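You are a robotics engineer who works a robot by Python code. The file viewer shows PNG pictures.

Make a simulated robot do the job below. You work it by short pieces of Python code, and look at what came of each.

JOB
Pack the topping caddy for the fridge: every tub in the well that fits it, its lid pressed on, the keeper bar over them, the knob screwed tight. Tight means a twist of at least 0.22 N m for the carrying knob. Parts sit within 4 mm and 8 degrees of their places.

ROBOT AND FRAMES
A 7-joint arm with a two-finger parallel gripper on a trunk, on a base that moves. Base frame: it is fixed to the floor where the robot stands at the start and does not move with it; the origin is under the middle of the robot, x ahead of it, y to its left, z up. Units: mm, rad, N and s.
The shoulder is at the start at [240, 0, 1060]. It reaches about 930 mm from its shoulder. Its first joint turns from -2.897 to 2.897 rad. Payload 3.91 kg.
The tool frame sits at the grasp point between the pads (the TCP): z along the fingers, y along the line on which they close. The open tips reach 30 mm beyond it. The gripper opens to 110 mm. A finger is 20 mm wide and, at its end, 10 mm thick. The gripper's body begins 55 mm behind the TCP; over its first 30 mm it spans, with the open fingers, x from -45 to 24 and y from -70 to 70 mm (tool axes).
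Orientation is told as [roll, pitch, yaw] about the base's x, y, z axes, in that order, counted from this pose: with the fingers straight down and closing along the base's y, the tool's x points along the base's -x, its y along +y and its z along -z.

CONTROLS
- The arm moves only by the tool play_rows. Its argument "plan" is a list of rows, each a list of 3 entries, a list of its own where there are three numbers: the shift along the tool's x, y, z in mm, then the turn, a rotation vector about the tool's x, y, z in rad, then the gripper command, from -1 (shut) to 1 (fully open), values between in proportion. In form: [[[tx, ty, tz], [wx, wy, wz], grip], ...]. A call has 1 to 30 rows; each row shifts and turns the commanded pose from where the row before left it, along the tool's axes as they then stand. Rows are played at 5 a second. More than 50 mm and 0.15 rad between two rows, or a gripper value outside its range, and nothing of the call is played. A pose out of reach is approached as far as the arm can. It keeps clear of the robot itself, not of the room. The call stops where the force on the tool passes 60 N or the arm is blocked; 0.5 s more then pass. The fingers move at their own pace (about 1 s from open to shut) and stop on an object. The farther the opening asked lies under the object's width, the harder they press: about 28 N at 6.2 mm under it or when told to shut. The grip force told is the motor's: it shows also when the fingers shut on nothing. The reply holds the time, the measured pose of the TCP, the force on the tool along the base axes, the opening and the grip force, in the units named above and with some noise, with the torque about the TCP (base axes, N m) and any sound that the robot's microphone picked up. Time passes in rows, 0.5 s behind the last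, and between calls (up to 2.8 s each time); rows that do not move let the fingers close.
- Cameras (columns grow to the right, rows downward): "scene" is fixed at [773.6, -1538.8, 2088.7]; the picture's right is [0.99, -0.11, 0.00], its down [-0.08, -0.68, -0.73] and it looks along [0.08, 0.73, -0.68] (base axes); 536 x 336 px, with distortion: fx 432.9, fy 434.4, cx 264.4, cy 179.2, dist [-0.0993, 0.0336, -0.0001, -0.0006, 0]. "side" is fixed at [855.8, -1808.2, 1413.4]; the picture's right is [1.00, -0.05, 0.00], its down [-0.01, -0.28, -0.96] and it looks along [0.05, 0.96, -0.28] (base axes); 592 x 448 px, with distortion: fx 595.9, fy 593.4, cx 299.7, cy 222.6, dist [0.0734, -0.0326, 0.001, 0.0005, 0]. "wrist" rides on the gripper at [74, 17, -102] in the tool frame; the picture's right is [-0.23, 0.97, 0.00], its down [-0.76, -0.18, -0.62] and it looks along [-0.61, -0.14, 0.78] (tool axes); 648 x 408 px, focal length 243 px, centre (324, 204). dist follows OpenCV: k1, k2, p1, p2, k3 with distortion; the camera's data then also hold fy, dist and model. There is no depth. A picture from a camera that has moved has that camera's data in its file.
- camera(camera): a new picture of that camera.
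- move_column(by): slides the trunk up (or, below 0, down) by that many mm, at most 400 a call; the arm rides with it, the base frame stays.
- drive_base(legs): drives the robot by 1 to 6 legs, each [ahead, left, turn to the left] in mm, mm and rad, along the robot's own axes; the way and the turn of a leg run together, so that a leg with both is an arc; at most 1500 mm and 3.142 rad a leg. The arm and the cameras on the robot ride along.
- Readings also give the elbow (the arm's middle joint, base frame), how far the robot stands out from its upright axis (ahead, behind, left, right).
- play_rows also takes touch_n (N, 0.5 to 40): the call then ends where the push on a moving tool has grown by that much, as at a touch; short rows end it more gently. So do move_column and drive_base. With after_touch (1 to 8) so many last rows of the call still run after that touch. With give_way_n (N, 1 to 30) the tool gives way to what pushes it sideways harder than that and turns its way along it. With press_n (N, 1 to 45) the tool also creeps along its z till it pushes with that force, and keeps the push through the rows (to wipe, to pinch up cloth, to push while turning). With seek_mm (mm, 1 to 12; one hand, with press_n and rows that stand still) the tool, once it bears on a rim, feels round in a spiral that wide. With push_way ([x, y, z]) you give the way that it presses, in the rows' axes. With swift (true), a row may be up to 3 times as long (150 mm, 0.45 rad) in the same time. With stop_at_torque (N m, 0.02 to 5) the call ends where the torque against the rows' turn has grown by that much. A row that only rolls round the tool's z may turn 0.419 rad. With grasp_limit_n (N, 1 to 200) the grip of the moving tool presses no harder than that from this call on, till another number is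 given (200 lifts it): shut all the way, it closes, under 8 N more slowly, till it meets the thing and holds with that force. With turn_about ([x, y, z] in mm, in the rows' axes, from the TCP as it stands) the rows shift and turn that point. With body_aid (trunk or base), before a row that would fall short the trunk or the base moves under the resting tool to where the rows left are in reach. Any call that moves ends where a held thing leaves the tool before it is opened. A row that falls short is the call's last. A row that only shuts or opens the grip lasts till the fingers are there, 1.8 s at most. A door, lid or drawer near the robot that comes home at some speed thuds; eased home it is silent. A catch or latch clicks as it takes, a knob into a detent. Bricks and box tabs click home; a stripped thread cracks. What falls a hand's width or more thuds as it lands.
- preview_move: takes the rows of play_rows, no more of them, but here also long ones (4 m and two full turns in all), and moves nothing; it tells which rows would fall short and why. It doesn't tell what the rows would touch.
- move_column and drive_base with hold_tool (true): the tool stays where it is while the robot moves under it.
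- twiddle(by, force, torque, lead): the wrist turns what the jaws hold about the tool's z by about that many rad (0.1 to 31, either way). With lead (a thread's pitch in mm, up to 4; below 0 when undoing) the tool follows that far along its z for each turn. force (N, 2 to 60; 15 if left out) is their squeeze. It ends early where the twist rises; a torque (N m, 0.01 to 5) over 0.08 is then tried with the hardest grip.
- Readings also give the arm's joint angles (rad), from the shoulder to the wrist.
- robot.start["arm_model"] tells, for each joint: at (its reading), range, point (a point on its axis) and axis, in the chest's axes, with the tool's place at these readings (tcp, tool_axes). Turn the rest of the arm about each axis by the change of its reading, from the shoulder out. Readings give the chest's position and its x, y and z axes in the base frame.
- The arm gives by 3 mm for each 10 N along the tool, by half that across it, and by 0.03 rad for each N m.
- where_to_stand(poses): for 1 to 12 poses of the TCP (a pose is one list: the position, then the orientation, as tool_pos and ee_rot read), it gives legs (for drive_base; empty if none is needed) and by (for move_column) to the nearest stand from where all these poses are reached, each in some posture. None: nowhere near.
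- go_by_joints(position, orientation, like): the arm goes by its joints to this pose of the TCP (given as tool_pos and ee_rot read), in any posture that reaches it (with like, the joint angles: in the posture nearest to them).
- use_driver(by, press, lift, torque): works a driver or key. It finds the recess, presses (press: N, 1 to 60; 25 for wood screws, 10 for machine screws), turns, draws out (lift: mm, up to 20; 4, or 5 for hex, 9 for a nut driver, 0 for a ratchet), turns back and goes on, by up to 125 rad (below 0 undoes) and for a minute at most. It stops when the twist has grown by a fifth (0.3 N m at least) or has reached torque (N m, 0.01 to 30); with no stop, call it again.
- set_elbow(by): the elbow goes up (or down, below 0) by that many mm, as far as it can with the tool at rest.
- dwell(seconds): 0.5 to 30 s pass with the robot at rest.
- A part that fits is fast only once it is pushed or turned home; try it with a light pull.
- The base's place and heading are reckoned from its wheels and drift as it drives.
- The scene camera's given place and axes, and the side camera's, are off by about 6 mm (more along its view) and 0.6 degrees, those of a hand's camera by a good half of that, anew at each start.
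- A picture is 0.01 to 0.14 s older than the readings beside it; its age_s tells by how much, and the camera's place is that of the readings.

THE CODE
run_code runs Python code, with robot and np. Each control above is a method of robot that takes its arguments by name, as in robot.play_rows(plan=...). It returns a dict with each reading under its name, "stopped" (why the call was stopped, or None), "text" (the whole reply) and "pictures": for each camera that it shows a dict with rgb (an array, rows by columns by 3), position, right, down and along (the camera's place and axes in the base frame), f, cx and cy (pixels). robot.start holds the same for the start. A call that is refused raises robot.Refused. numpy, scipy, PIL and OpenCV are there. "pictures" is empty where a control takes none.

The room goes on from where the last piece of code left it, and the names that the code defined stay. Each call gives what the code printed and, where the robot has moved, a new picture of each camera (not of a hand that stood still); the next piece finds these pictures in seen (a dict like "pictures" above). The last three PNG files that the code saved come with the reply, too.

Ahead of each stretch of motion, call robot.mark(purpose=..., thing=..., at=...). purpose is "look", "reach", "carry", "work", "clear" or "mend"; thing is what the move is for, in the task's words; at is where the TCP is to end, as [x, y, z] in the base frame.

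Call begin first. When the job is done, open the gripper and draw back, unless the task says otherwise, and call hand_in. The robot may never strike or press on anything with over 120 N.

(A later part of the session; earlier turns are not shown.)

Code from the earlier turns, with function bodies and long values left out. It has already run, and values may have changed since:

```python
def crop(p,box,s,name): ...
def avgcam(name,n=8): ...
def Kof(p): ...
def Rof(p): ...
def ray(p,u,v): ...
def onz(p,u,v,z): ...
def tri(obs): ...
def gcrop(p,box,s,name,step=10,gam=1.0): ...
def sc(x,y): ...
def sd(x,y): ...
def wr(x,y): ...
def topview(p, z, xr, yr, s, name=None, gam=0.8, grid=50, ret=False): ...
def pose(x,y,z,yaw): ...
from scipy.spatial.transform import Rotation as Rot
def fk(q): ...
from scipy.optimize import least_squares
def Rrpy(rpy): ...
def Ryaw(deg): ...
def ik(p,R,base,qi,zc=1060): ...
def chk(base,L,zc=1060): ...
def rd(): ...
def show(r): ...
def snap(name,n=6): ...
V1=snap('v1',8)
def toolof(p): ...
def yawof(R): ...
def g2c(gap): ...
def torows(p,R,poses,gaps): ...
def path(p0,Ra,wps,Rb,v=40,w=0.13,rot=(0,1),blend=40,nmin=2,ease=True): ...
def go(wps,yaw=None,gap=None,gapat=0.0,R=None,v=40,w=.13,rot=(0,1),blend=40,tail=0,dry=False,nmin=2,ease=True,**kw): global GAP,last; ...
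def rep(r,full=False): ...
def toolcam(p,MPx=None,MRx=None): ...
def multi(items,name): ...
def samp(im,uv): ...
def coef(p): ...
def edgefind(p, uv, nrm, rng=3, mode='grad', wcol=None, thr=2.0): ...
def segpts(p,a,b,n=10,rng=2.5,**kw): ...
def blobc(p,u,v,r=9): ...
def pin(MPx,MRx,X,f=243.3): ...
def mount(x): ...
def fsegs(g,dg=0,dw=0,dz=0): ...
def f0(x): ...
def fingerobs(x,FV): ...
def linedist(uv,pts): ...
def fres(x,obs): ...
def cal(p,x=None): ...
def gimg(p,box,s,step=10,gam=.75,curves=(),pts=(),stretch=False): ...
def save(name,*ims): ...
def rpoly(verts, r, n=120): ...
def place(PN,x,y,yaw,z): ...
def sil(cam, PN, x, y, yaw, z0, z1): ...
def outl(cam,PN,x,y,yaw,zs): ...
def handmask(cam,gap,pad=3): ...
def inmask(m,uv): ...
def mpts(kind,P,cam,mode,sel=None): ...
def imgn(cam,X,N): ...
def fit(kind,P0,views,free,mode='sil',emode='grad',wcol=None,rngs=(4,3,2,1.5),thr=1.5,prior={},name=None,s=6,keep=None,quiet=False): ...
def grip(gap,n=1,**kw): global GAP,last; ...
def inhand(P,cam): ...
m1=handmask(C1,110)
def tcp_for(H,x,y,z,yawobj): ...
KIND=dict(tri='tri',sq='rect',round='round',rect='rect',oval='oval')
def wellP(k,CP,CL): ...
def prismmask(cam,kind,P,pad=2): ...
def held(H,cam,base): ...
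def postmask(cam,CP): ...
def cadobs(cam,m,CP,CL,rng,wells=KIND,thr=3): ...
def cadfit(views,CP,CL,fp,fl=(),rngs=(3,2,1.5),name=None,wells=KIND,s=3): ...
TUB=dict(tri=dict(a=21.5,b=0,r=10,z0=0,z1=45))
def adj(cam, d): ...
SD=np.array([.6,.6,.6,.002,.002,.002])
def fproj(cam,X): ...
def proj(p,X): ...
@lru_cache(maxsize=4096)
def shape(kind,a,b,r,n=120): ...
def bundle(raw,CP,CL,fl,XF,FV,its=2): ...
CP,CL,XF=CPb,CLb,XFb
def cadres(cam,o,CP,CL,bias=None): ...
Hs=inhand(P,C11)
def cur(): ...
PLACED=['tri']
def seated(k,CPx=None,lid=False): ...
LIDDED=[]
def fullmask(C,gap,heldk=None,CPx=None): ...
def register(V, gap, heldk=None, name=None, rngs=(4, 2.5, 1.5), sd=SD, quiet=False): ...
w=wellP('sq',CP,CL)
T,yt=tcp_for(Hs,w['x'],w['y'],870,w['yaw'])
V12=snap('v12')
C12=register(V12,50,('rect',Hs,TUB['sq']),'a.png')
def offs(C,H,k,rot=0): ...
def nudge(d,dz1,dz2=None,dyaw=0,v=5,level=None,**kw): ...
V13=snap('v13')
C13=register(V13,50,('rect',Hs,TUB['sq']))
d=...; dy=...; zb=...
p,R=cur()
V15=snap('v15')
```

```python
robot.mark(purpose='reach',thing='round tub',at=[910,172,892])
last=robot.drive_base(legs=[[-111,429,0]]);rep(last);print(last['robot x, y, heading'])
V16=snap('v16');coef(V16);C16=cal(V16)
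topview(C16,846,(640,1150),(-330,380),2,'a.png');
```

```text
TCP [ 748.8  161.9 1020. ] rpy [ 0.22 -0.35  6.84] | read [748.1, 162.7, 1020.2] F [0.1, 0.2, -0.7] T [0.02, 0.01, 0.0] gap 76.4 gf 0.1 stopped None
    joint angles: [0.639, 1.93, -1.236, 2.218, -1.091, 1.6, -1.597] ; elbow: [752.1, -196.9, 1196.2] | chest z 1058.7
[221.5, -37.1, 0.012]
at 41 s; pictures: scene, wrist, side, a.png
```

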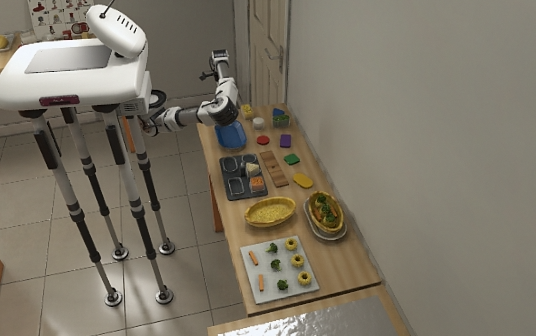

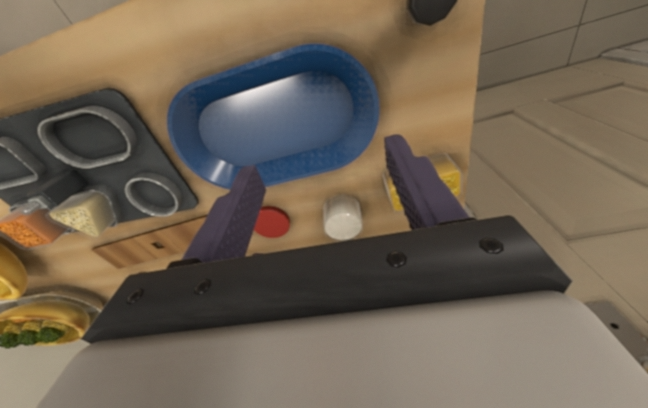

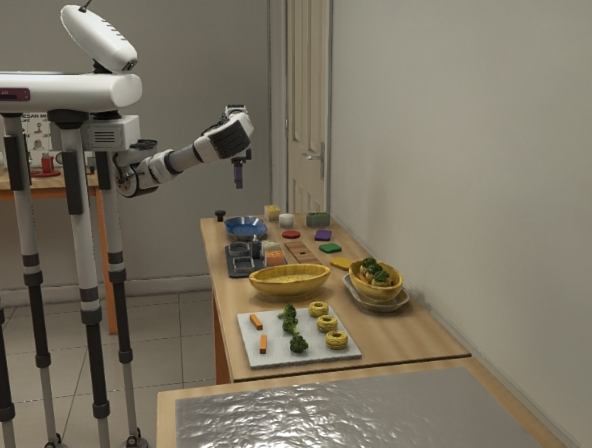

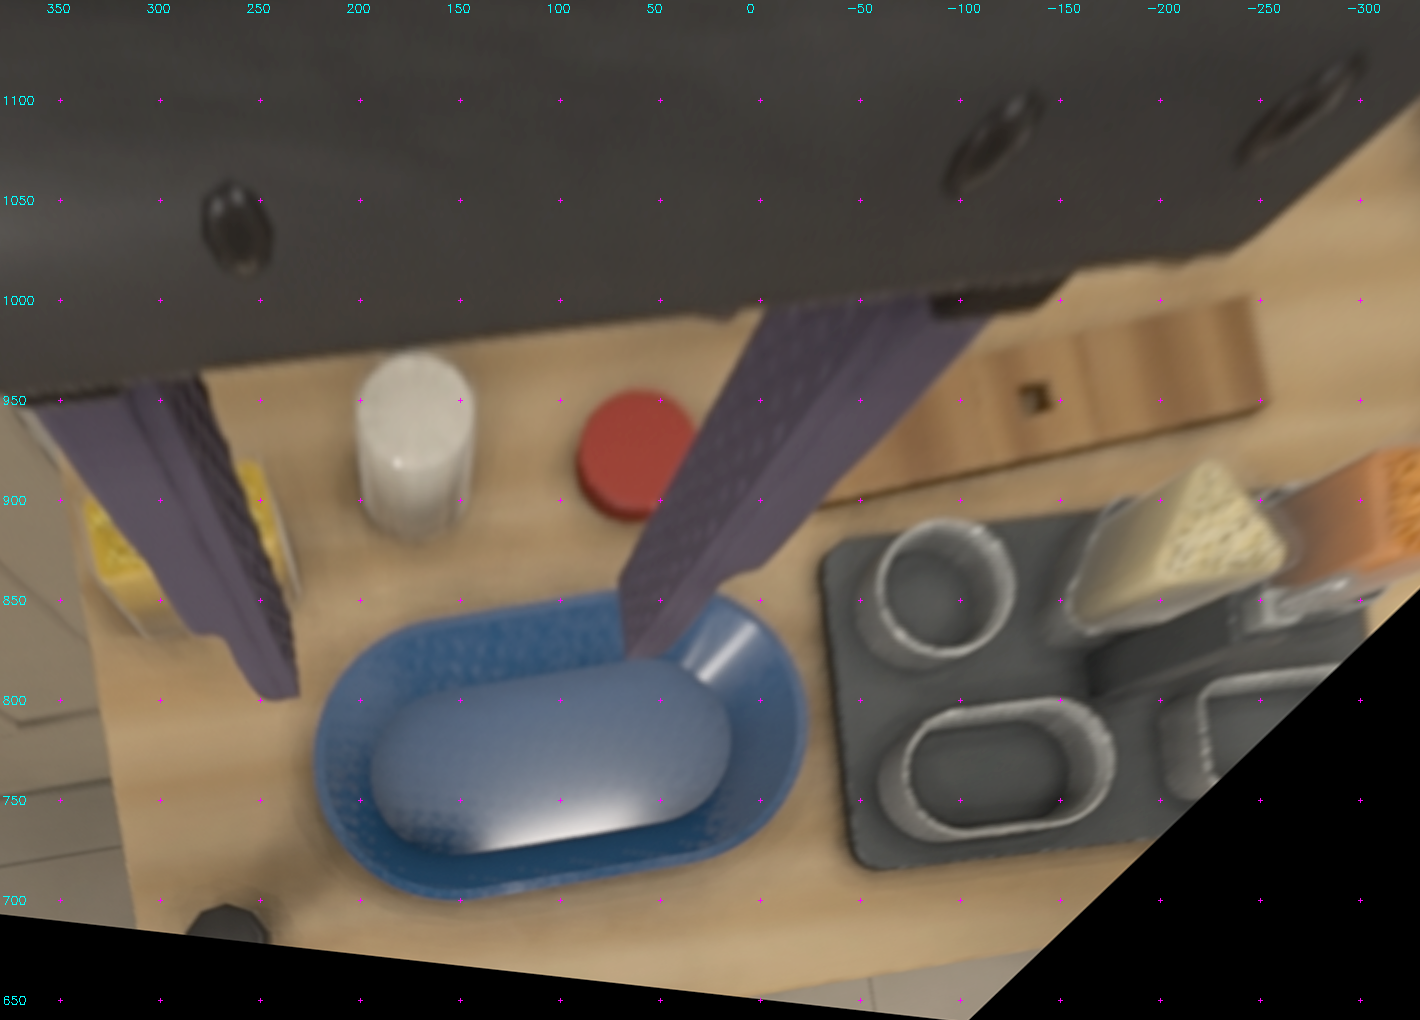

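```python
CPr=dict(CP)
m16=fullmask(C16,76)
CPn,_=cadfit([(C16,m16)],dict(CP,y=CP['y']-3),CL,['x','y','yaw'],rngs=(5,3,2,1.5),wells=['round','oval','rect'])
CPn,CLn=cadfit([(C16,m16)],CPn,CL,['x','y','yaw'],['oval_a','oval_v'],rngs=(2,1.5),wells=['round','oval','rect'])
save('a.png',gimg(C16,(0,70,220,250),6,curves=[proj(C16,mpts(KIND[k],wellP(k,CPn,CLn),C16,'top')[0]) for k in KIND]))
Pw=fit('round',dict(x=912,y=171,yaw=0,a=27,b=0,r=0,z0=838.5,z1=882),[(C16,handmask(C16,76))],['x','y','a'],wcol=(0,0,-1),name='b.png',s=10)
```

```text
{'x': 812.73, 'y': -172.32, 'yaw': 6.5, 'z': 860.85} {} 240 0.12
{'x': 812.76, 'y': -172.36, 'yaw': 6.54, 'z': 860.85} {'oval_a': 45.74, 'oval_v': 66.25} 255 0.13
round {'x': 909.36, 'y': 172.39, 'yaw': 0.0, 'a': 25.14, 'b': 0.0, 'r': 0.0, 'z0': 838.5, 'z1': 882.0} n 75 med 0.22
at 41 s; pictures: a.png, b.png
```

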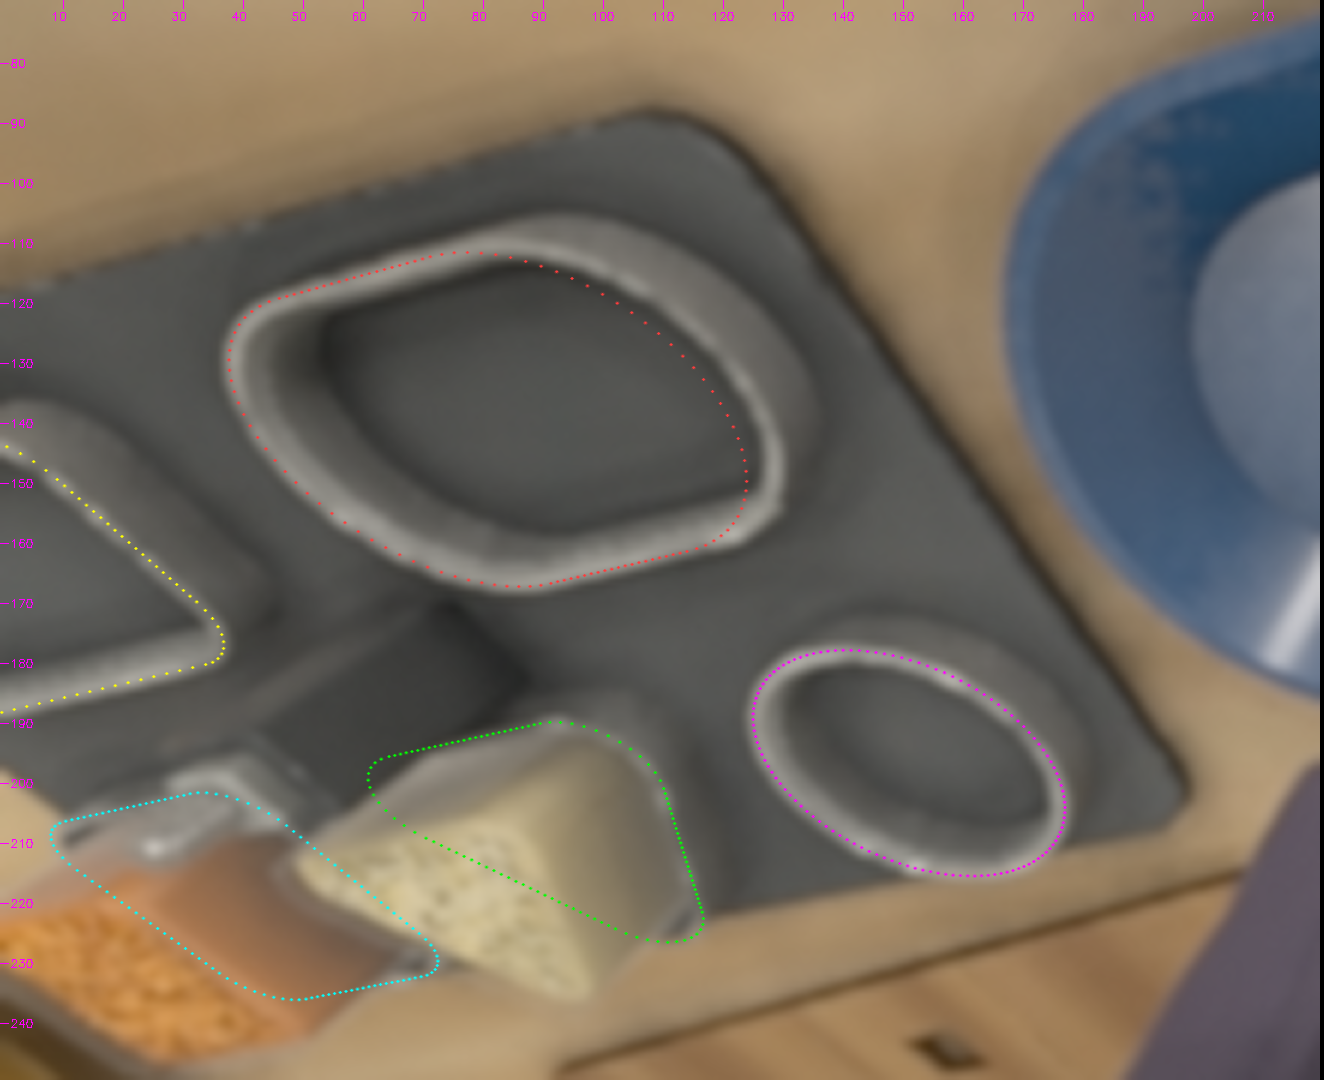

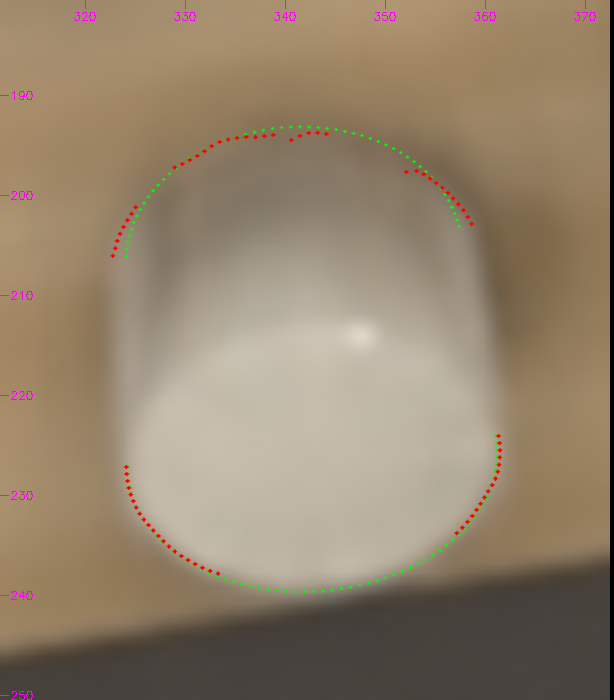

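```python
CPn,CLn=cadfit([(C16,m16)],CPn,dict(CL,oval_a=49.7,oval_v=70),['x','y','yaw'],['oval_a','oval_v','oval_b','oval_u'],rngs=(2,1.5),wells=['round','oval','rect'])
CP,CL=CPn,CLn
go([[895,171,985],[910,172.4,937]],yaw=6.5,gap=70,v=35,blend=50)
V17=snap('v17');coef(V17);C17=cal(V17);m17=handmask(C17,70)
Pw=fit('round',dict(Pw,a=27,z1=880),[(C17,m17)],['x','y','a','z1'],wcol=(0,0,-1),name='b.png',s=9,prior={'z1':(880,2)})
topview(C17,878,(780,1150),(60,380),3,'a.png',grid=20);
```

```text
{'x': 812.82, 'y': -172.38, 'yaw': 6.57, 'z': 860.85} {'oval_a': 49.49, 'oval_v': 70.16, 'oval_b': 29.82, 'oval_u': -43.71} 285 0.11
TCP [912.  173.7 937.4] rpy [0.14 0.12 6.3 ] | read [911.7, 174.1, 937.9] F [-0.6, 0.3, 0.0] T [-0.02, -0.04, 0.01] gap 70.4 gf 0.0 stopped None
    joint angles: [0.504, 1.778, -1.522, 1.799, -1.354, 1.569, -1.939] ; elbow: [789.0, -164.6, 1135.3] ; joints allow a turn about the tool's z of: [5.061, -1.047] | chest z 1058.5
round {'x': 910.53, 'y': 172.33, 'yaw': 0.0, 'a': 26.95, 'b': 0.0, 'r': 0.0, 'z0': 838.5, 'z1': 876.02} n 111 med 0.2
at 43 s; pictures: scene, wrist, side, b.png, a.png
```

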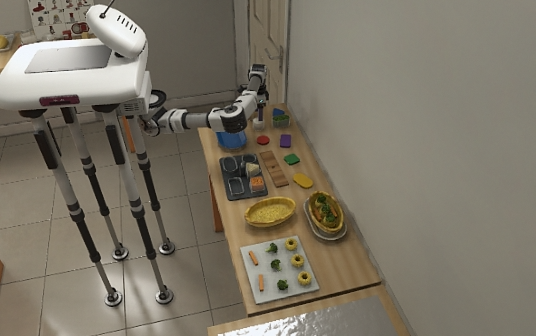

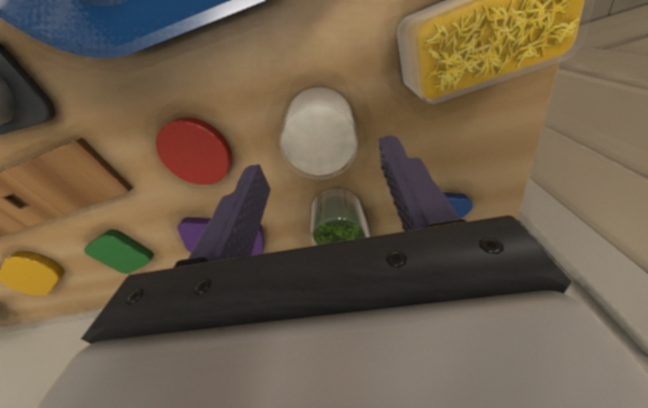

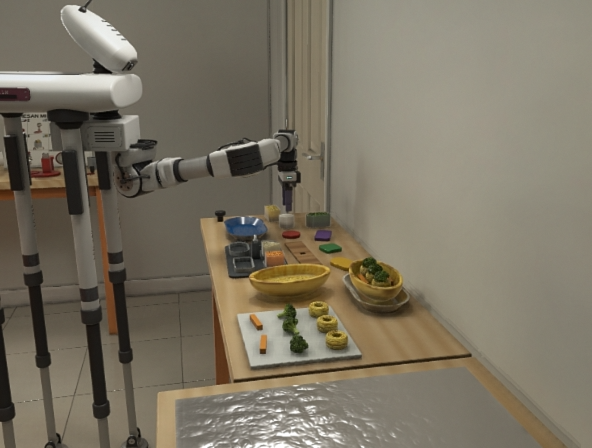

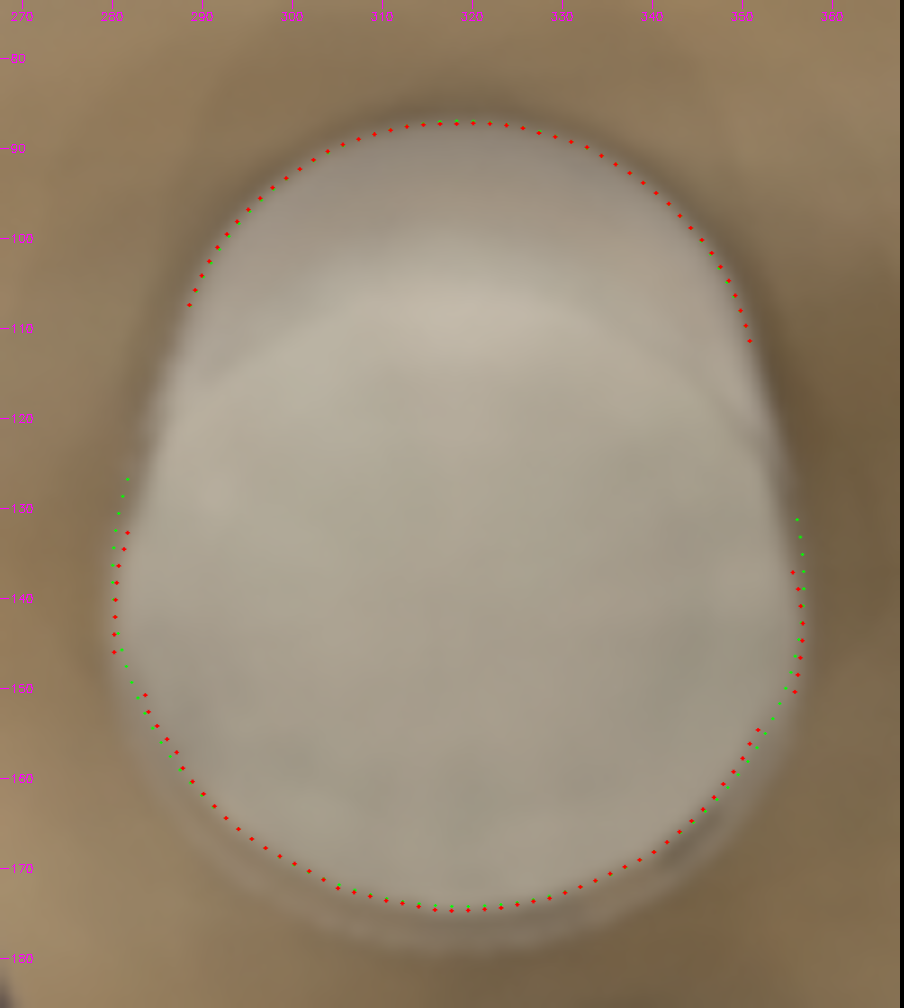

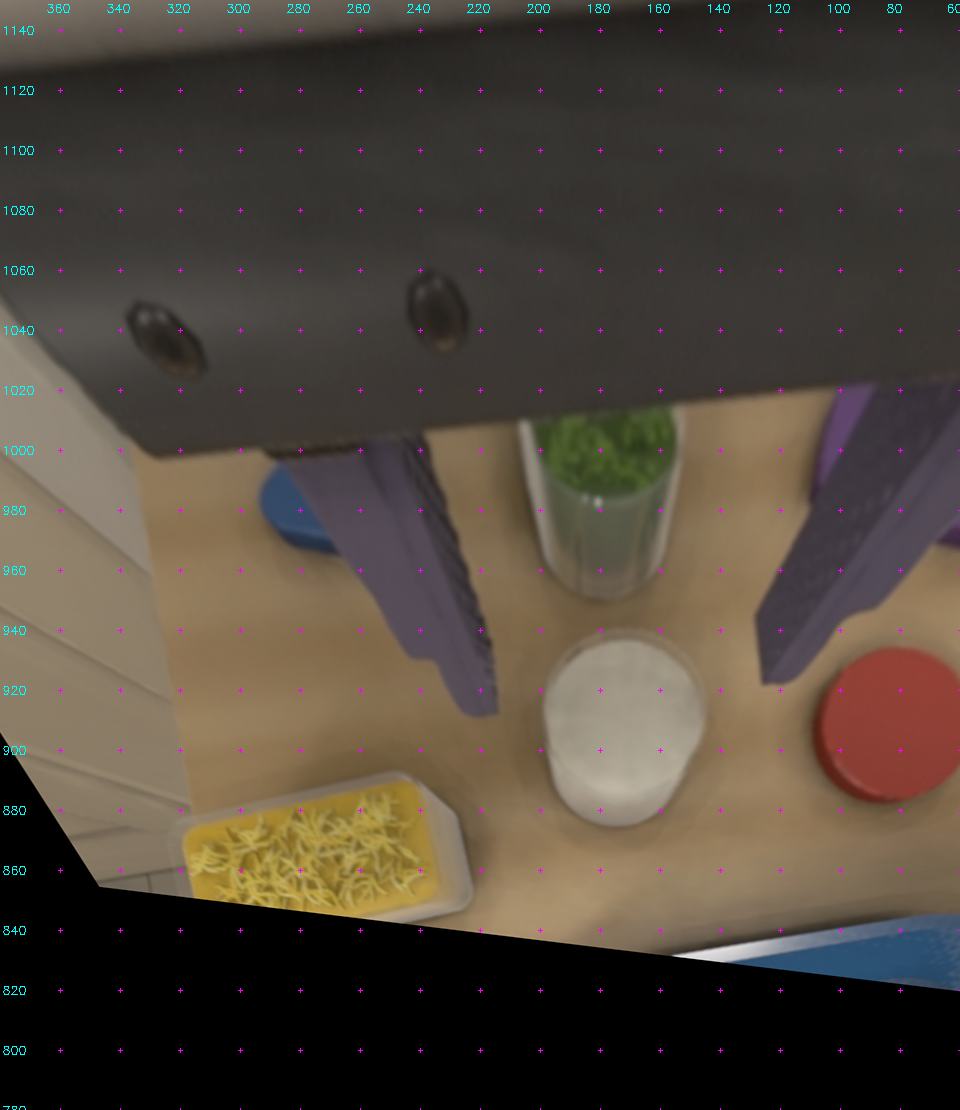

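```python
go([910.7,172.4,892.5],yaw=6.5,v=18);
grip(0);
TUB['round']=dict(a=27.3,b=0,r=0,z0=0,z1=44)
V18=snap('v18');coef(V18);C18=cal(V18);m18=handmask(C18,53,1)
P=fit('round',dict(Pw,a=27.3,z0=838.5,z1=882),[(C18,m18)],['x','y'],wcol=(-.3,0,-1),rngs=(3,2,1.5),name='a.png',s=8,keep=lambda X,N,sel,cam:sel)
Hw=inhand(P,C18);Hw['yaw']=0;print(Hw)
fit('round',dict(Pw,a=27.3,z0=838.5,z1=882),[(C18,m18),(C17,m17)],['x','y','a','z0'],wcol=(-.3,0,-1),rngs=(3,2,1.5),keep=lambda X,N,sel,cam:sel);
```

```text
TCP [909.9 171.8 891.7] rpy [-0.42 -0.23  6.31] | read [910.0, 172.9, 890.7] F [1.0, -0.6, 0.0] T [-0.01, 0.0, 0.01] gap 70.4 gf 0.1 stopped None
    joint angles: [0.504, 1.728, -1.595, 1.831, -1.431, 1.511, -1.918] ; elbow: [791.2, -166.9, 1115.5] ; joints allow a turn about the tool's z of: [5.061, -1.047] | chest z 1058.5
TCP [910.  171.9 891.5] rpy [-0.45 -0.26  6.32] | read [909.9, 172.9, 890.5] F [-0.3, -0.1, -1.0] T [0.01, 0.03, 0.0] gap 52.6 gf 27.8 stopped None
    mean force: [-0.15, 0.26, -0.03] ; joint angles: [0.504, 1.728, -1.597, 1.831, -1.431, 1.511, -1.918] ; elbow: [791.2, -166.9, 1115.5] ; joints allow a turn about the tool's z of: [5.061, -1.047] | chest z 1058.5
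round {'x': 910.91, 'y': 171.5, 'yaw': 0.0, 'a': 27.3, 'b': 0.0, 'r': 0.0, 'z0': 838.5, 'z1': 882.0} n 46 med 0.08
{'p': array([-0.65134431, -0.06364519, 52.9760904 ]), 'yaw': 0}
round {'x': 910.89, 'y': 171.74, 'yaw': 0.0, 'a': 27.47, 'b': 0.0, 'r': 0.0, 'z0': 839.39, 'z1': 882.0} n 91 med 0.24
at 45 s; pictures: scene, wrist, side, a.png
```

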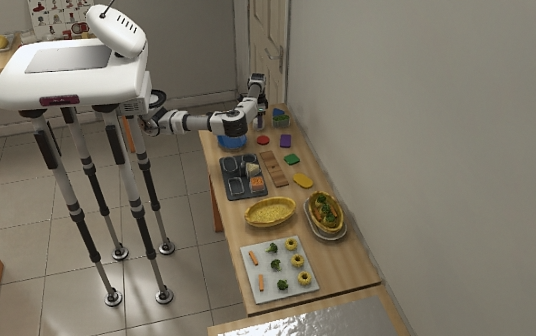

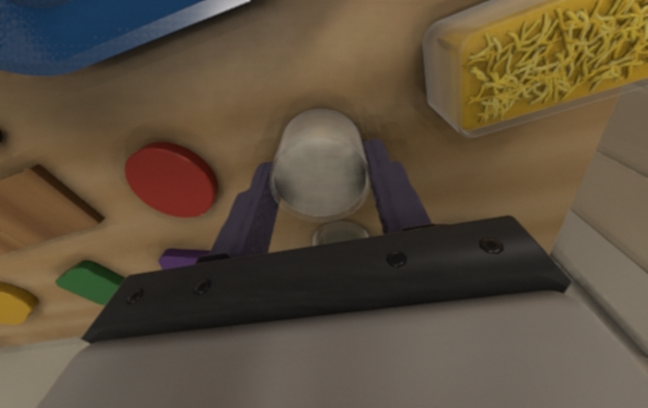

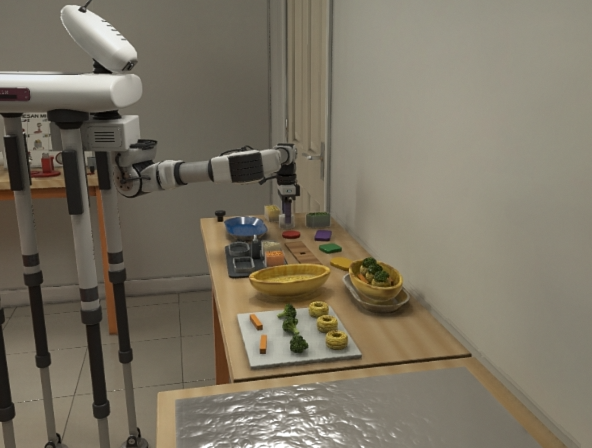

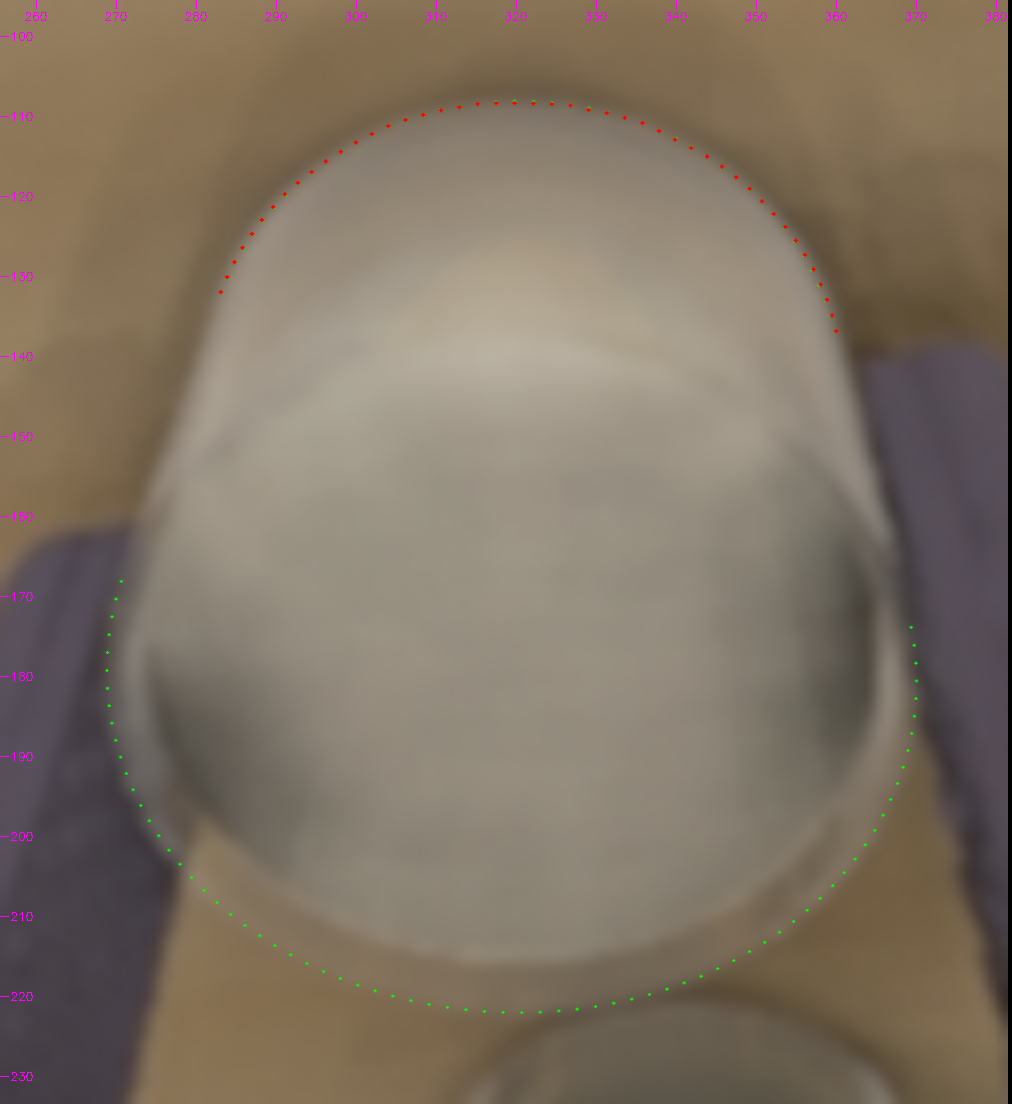

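```python
Hw['p']=np.array([-.5,0,52.6])
w=wellP('round',CP,CL);T,yt=tcp_for(Hw,w['x'],w['y'],870,w['yaw']);print(T,yt)
robot.mark(purpose='carry',thing='round tub',at=(T-[0,0,24]).round().tolist())
go([[909,168,972],[T[0],T[1],972],T],yaw=yt,v=38,blend=45,tail=1);
V19=snap('v19');C19=register(V19,53,('round',Hw,TUB['round']),'a.png');d,dy,zb=offs(C19,Hw,'round')
```

```text
[845.95094208 -77.98328534 922.6       ] 6.57379912324971
TCP [844.6 -79.9 923.3] rpy [0.02 0.01 6.97] | read [843.7, -79.8, 923.3] F [-0.8, -0.2, -0.7] T [0.02, -0.02, 0.02] gap 52.6 gf 27.7 stopped None
    joint angles: [1.248, 1.684, -1.433, 2.19, -1.398, 1.614, -2.293] ; elbow: [613.0, -357.3, 1105.4] ; joints allow a turn about the tool's z of: [3.84, -0.698] | chest z 1060.3
register [-0.37 -0.21 -0.52 -0.14  0.02 -0.18] {'tri': 38, 'sq': 51, 'round': 28, 'rect': 69, 'oval': 58} med 0.11
to go [1.75 2.2 ] yaw -0.21 bottom z 870.2 rpy [-0.12  0.05  6.79]
at 48 s; pictures: scene, wrist, side, a.png
```

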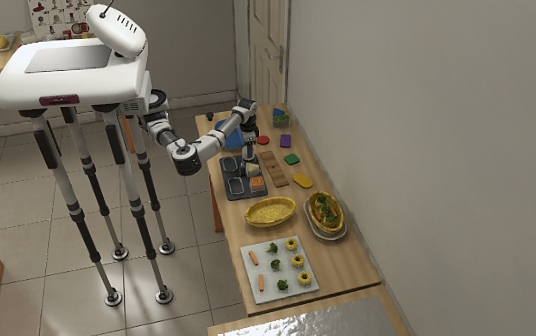

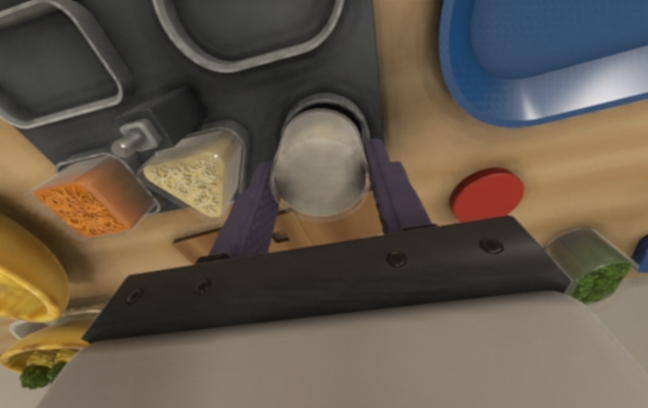

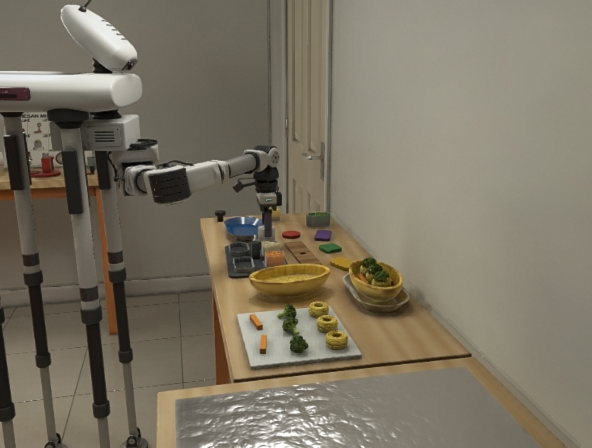

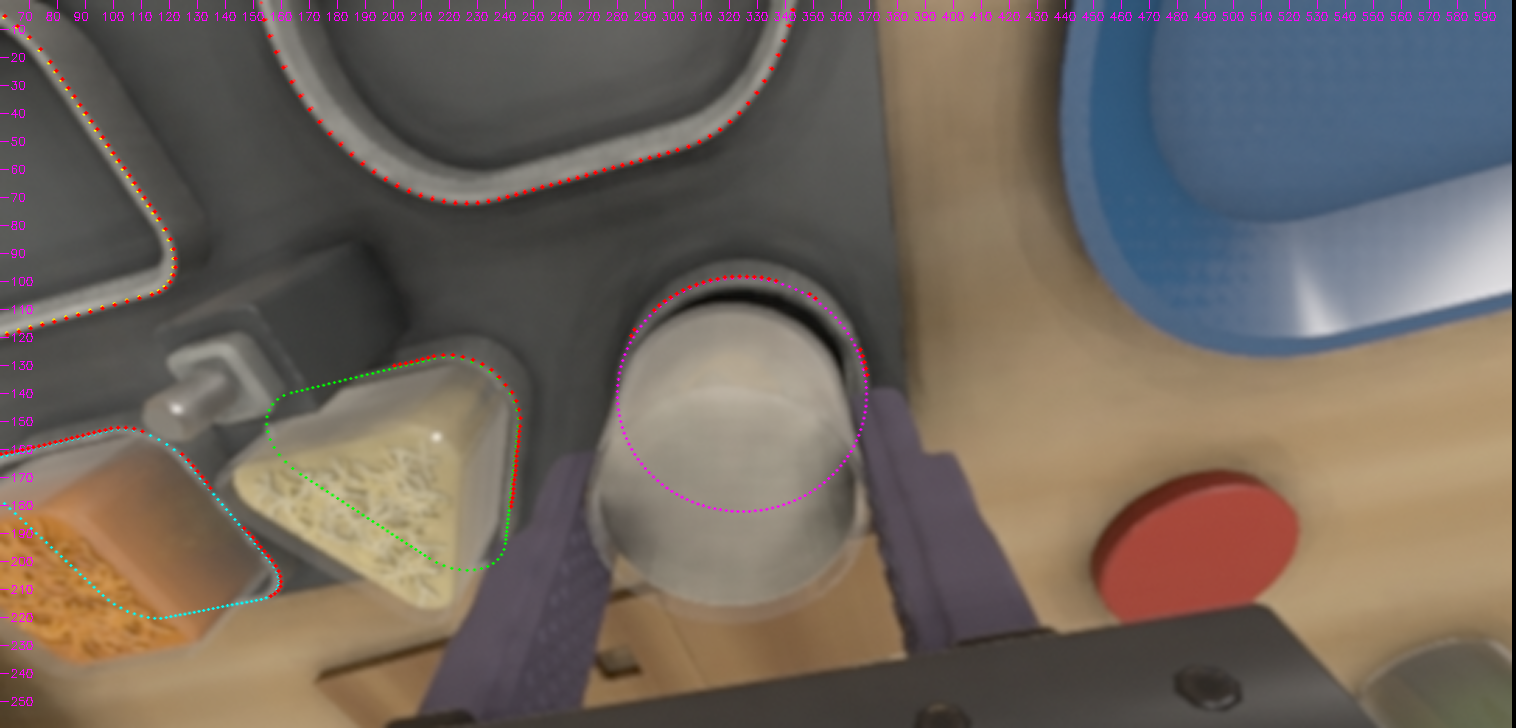

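```python
def insert(k,H,d,dy,zb,gap,rot=0,tag=''):
    nudge(d,-5,861-zb,dy,touch_n=5)
    V=snap('i1'+k);C=register(V,gap,(KIND[k],H,TUB[k]));d,dy,zb=offs(C,H,k,rot)
    if not last['stopped'] and np.linalg.norm(d)<2.2:
        nudge(d,-2,842-zb,dy if k!='round' else 0,v=4,touch_n=7)
        V=snap('i2'+k);C=register(V,gap,(KIND[k],H,TUB[k]));d,dy,zb=offs(C,H,k,rot)
    return d,dy,zb
d,dy,zb=insert('round',Hw,d,0,zb,53)
```

```text
TCP [847.3 -77.7 913.7] rpy [-0.   -0.2   6.89] | read [847.1, -77.3, 914.1] F [0.4, -0.3, -0.7] T [-0.01, 0.01, 0.02] gap 52.6 gf 28.1 stopped None
    joint angles: [1.236, 1.676, -1.456, 2.187, -1.419, 1.602, -2.288] ; elbow: [616.9, -354.9, 1100.7] ; joints allow a turn about the tool's z of: [4.363, -0.698] | chest z 1060.3
register [ 0.33  0.36 -0.12 -0.13  0.17 -0.12] {'tri': 40, 'sq': 42, 'round': 43, 'rect': 55, 'oval': 55} med 0.12
to go [-1.66 -0.58] yaw -0.2 bottom z 860.9 rpy [-0.11 -0.01  6.77]
TCP [845.5 -78.9 899.4] rpy [-0.01 -0.2   6.97] | read [846.5, -77.5, 900.0] F [0.5, 0.5, 0.1] T [-0.03, -0.03, 0.0] gap 52.6 gf 27.9 stopped stopped in row 5: the force on the tool changed by as much as was asked; the commanded pose now lies on the row's line, as far along as the tool got
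    joint angles: [1.239, 1.658, -1.487, 2.196, -1.452, 1.585, -2.285] ; elbow: [614.7, -355.4, 1092.8] ; joints allow a turn about the tool's z of: [5.411, -0.698] ; stopped in row 5: the force on the tool changed by as much as was asked; the commanded pose now lies on the row's line, as far along as the tool got | chest z 1060.3
register [ 1.38  1.04 -0.03 -0.1   0.11 -0.17] {'tri': 39, 'sq': 31, 'round': 22, 'rect': 50, 'oval': 56} med 0.11
to go [-0.99 -0.08] yaw -0.23 bottom z 846.7 rpy [-0.09 -0.08  6.8 ]
at 51 s; pictures: scene, wrist, side
```

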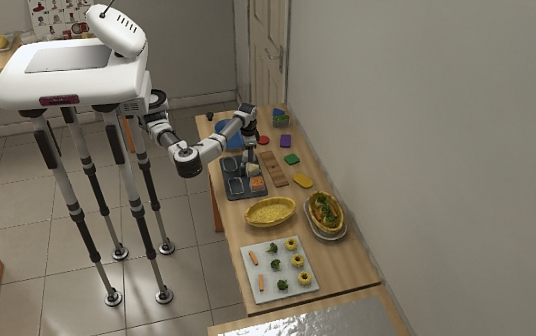

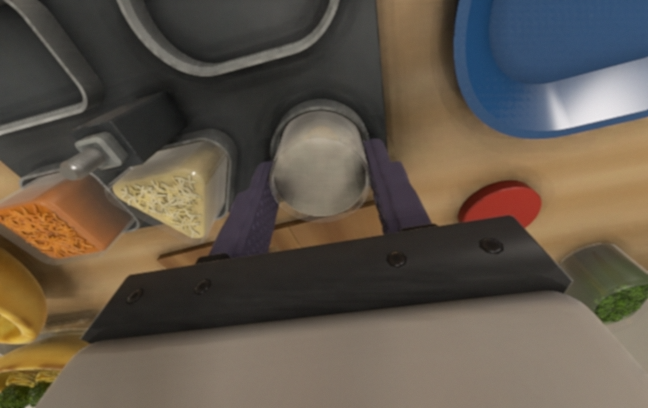

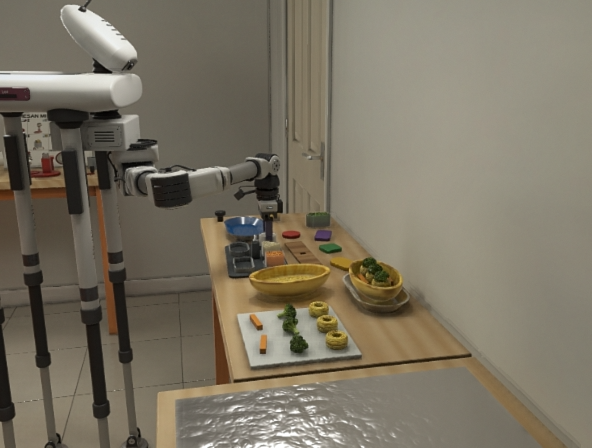

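```python
PLACED.append('round')
TUB['oval']=dict(a=45.3,b=25.5,r=0,z0=0,z1=44);TUB['rect']=dict(a=42.3,b=22.4,r=8.4,z0=0,z1=44)
Po=fit('oval',dict(TUB['oval'],x=1031,y=180,yaw=5,z0=838.5,z1=881),[(C17,m17),(C19,C19['mask']),(cal(V1),m1)],['x','y','yaw'],wcol=(0,0,-1),rngs=(5,4,3,2),name='a.png',s=6,thr=1)
Pr=fit('rect',dict(TUB['rect'],x=863,y=277,yaw=103,z0=838.5,z1=881),[(C17,m17),(C18,m18)],['x','y','yaw'],wcol=(-.3,0,-1),rngs=(5,4,3,2),name='b.png',s=6,thr=1)
```

```text
oval {'a': 45.3, 'b': 25.5, 'r': 0.0, 'z0': 838.5, 'z1': 881.0, 'x': 1022.68, 'y': 183.46, 'yaw': 17.29} n 150 med 0.35
rect {'a': 42.3, 'b': 22.4, 'r': 8.4, 'z0': 838.5, 'z1': 881.0, 'x': 862.94, 'y': 276.44, 'yaw': 102.26} n 141 med 0.23
at 51 s; pictures: a.png, b.png
```

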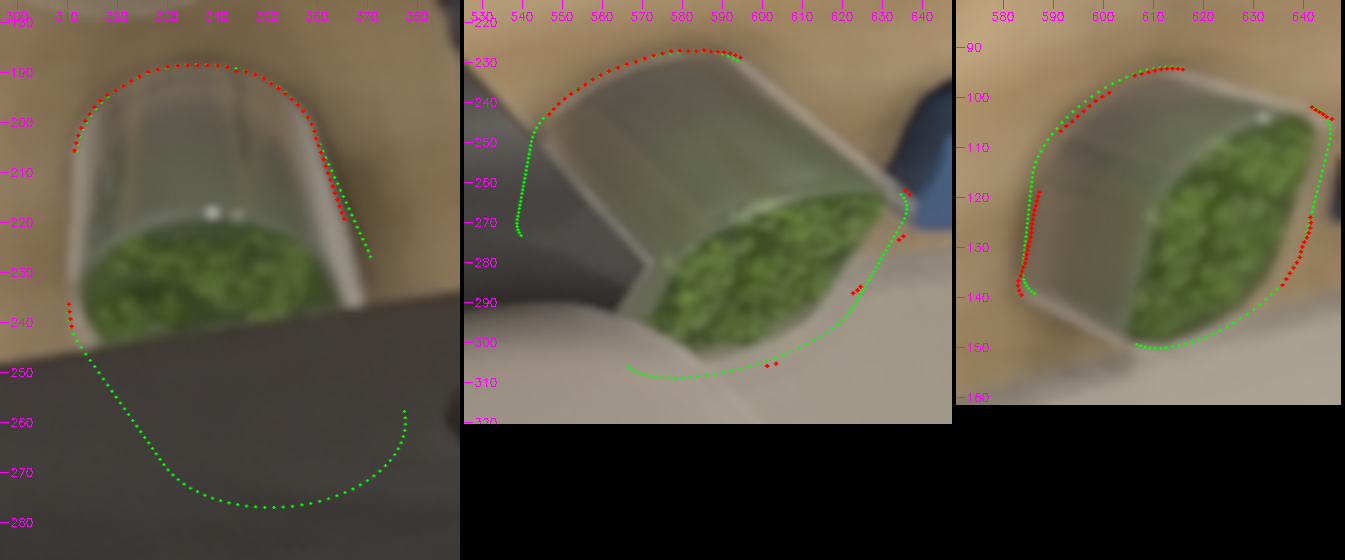

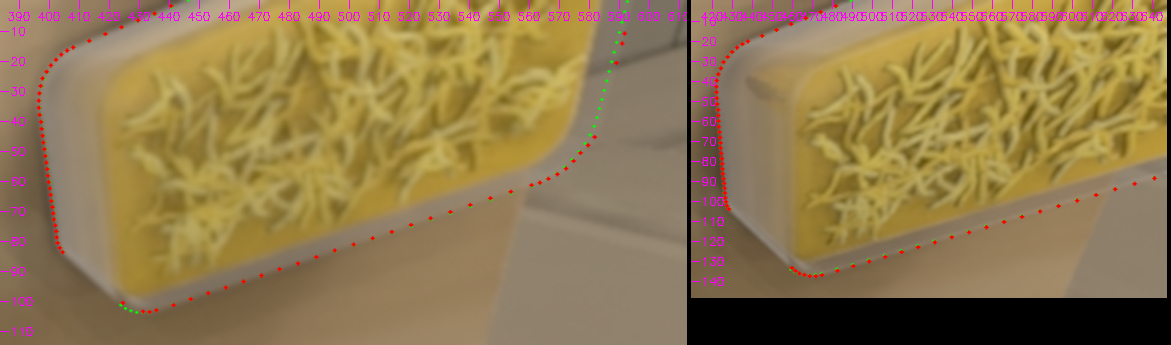

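```python
p,R=cur()
robot.mark(purpose='clear',thing='round tub',at=(p+[0,0,60]).round().tolist())
grip(64)
robot.mark(purpose='reach',thing='oval tub',at=[1023,183,892])
go([p+[0,0,72],[1015,178,975],[1021,182.5,940]],yaw=13,gap=72,gapat=.25,v=42,rot=(.2,.9),blend=45)
V20=snap('v20');coef(V20);C20=cal(V20);m20=handmask(C20,72)
Po=fit('oval',dict(Po,yaw=13),[(C20,m20)],['x','y','yaw'],wcol=(0,0,-1),rngs=(5,4,3,2),name='a.png',s=8,thr=1)
topview(C20,849,(940,1150),(0,380),3.5,'b.png',grid=20);
```

```text
TCP [847.3 -79.2 898.5] rpy [0.09 0.34 6.97] | read [846.2, -78.9, 898.1] F [0.1, -0.1, -0.3] T [-0.02, 0.01, -0.02] gap 64.0 gf 0.1 stopped None
    mean force: [-0.14, 0.43, 0.33] ; joint angles: [1.237, 1.658, -1.489, 2.189, -1.445, 1.588, -2.292] ; elbow: [614.7, -355.4, 1092.8] ; joints allow a turn about the tool's z of: [5.411, -0.698] | chest z 1060.3
TCP [1021.3  183.1  941.2] rpy [-0.18 -0.21 12.79] | read [1020.5, 184.6, 941.2] F [0.6, 0.5, 0.5] T [-0.01, 0.03, 0.01] gap 72.1 gf 0.0 stopped None
    joint angles: [0.333, 1.742, -1.555, 1.356, -1.412, 1.621, -2.321] ; elbow: [807.5, -108.3, 1121.1] ; joints allow a turn about the tool's z of: [5.411, -0.698] | chest z 1060.3
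oval {'a': 45.3, 'b': 25.5, 'r': 0.0, 'z0': 838.5, 'z1': 881.0, 'x': 1022.21, 'y': 182.93, 'yaw': 12.39} n 120 med 0.48
at 55 s; pictures: scene, wrist, side, a.png, b.png
```

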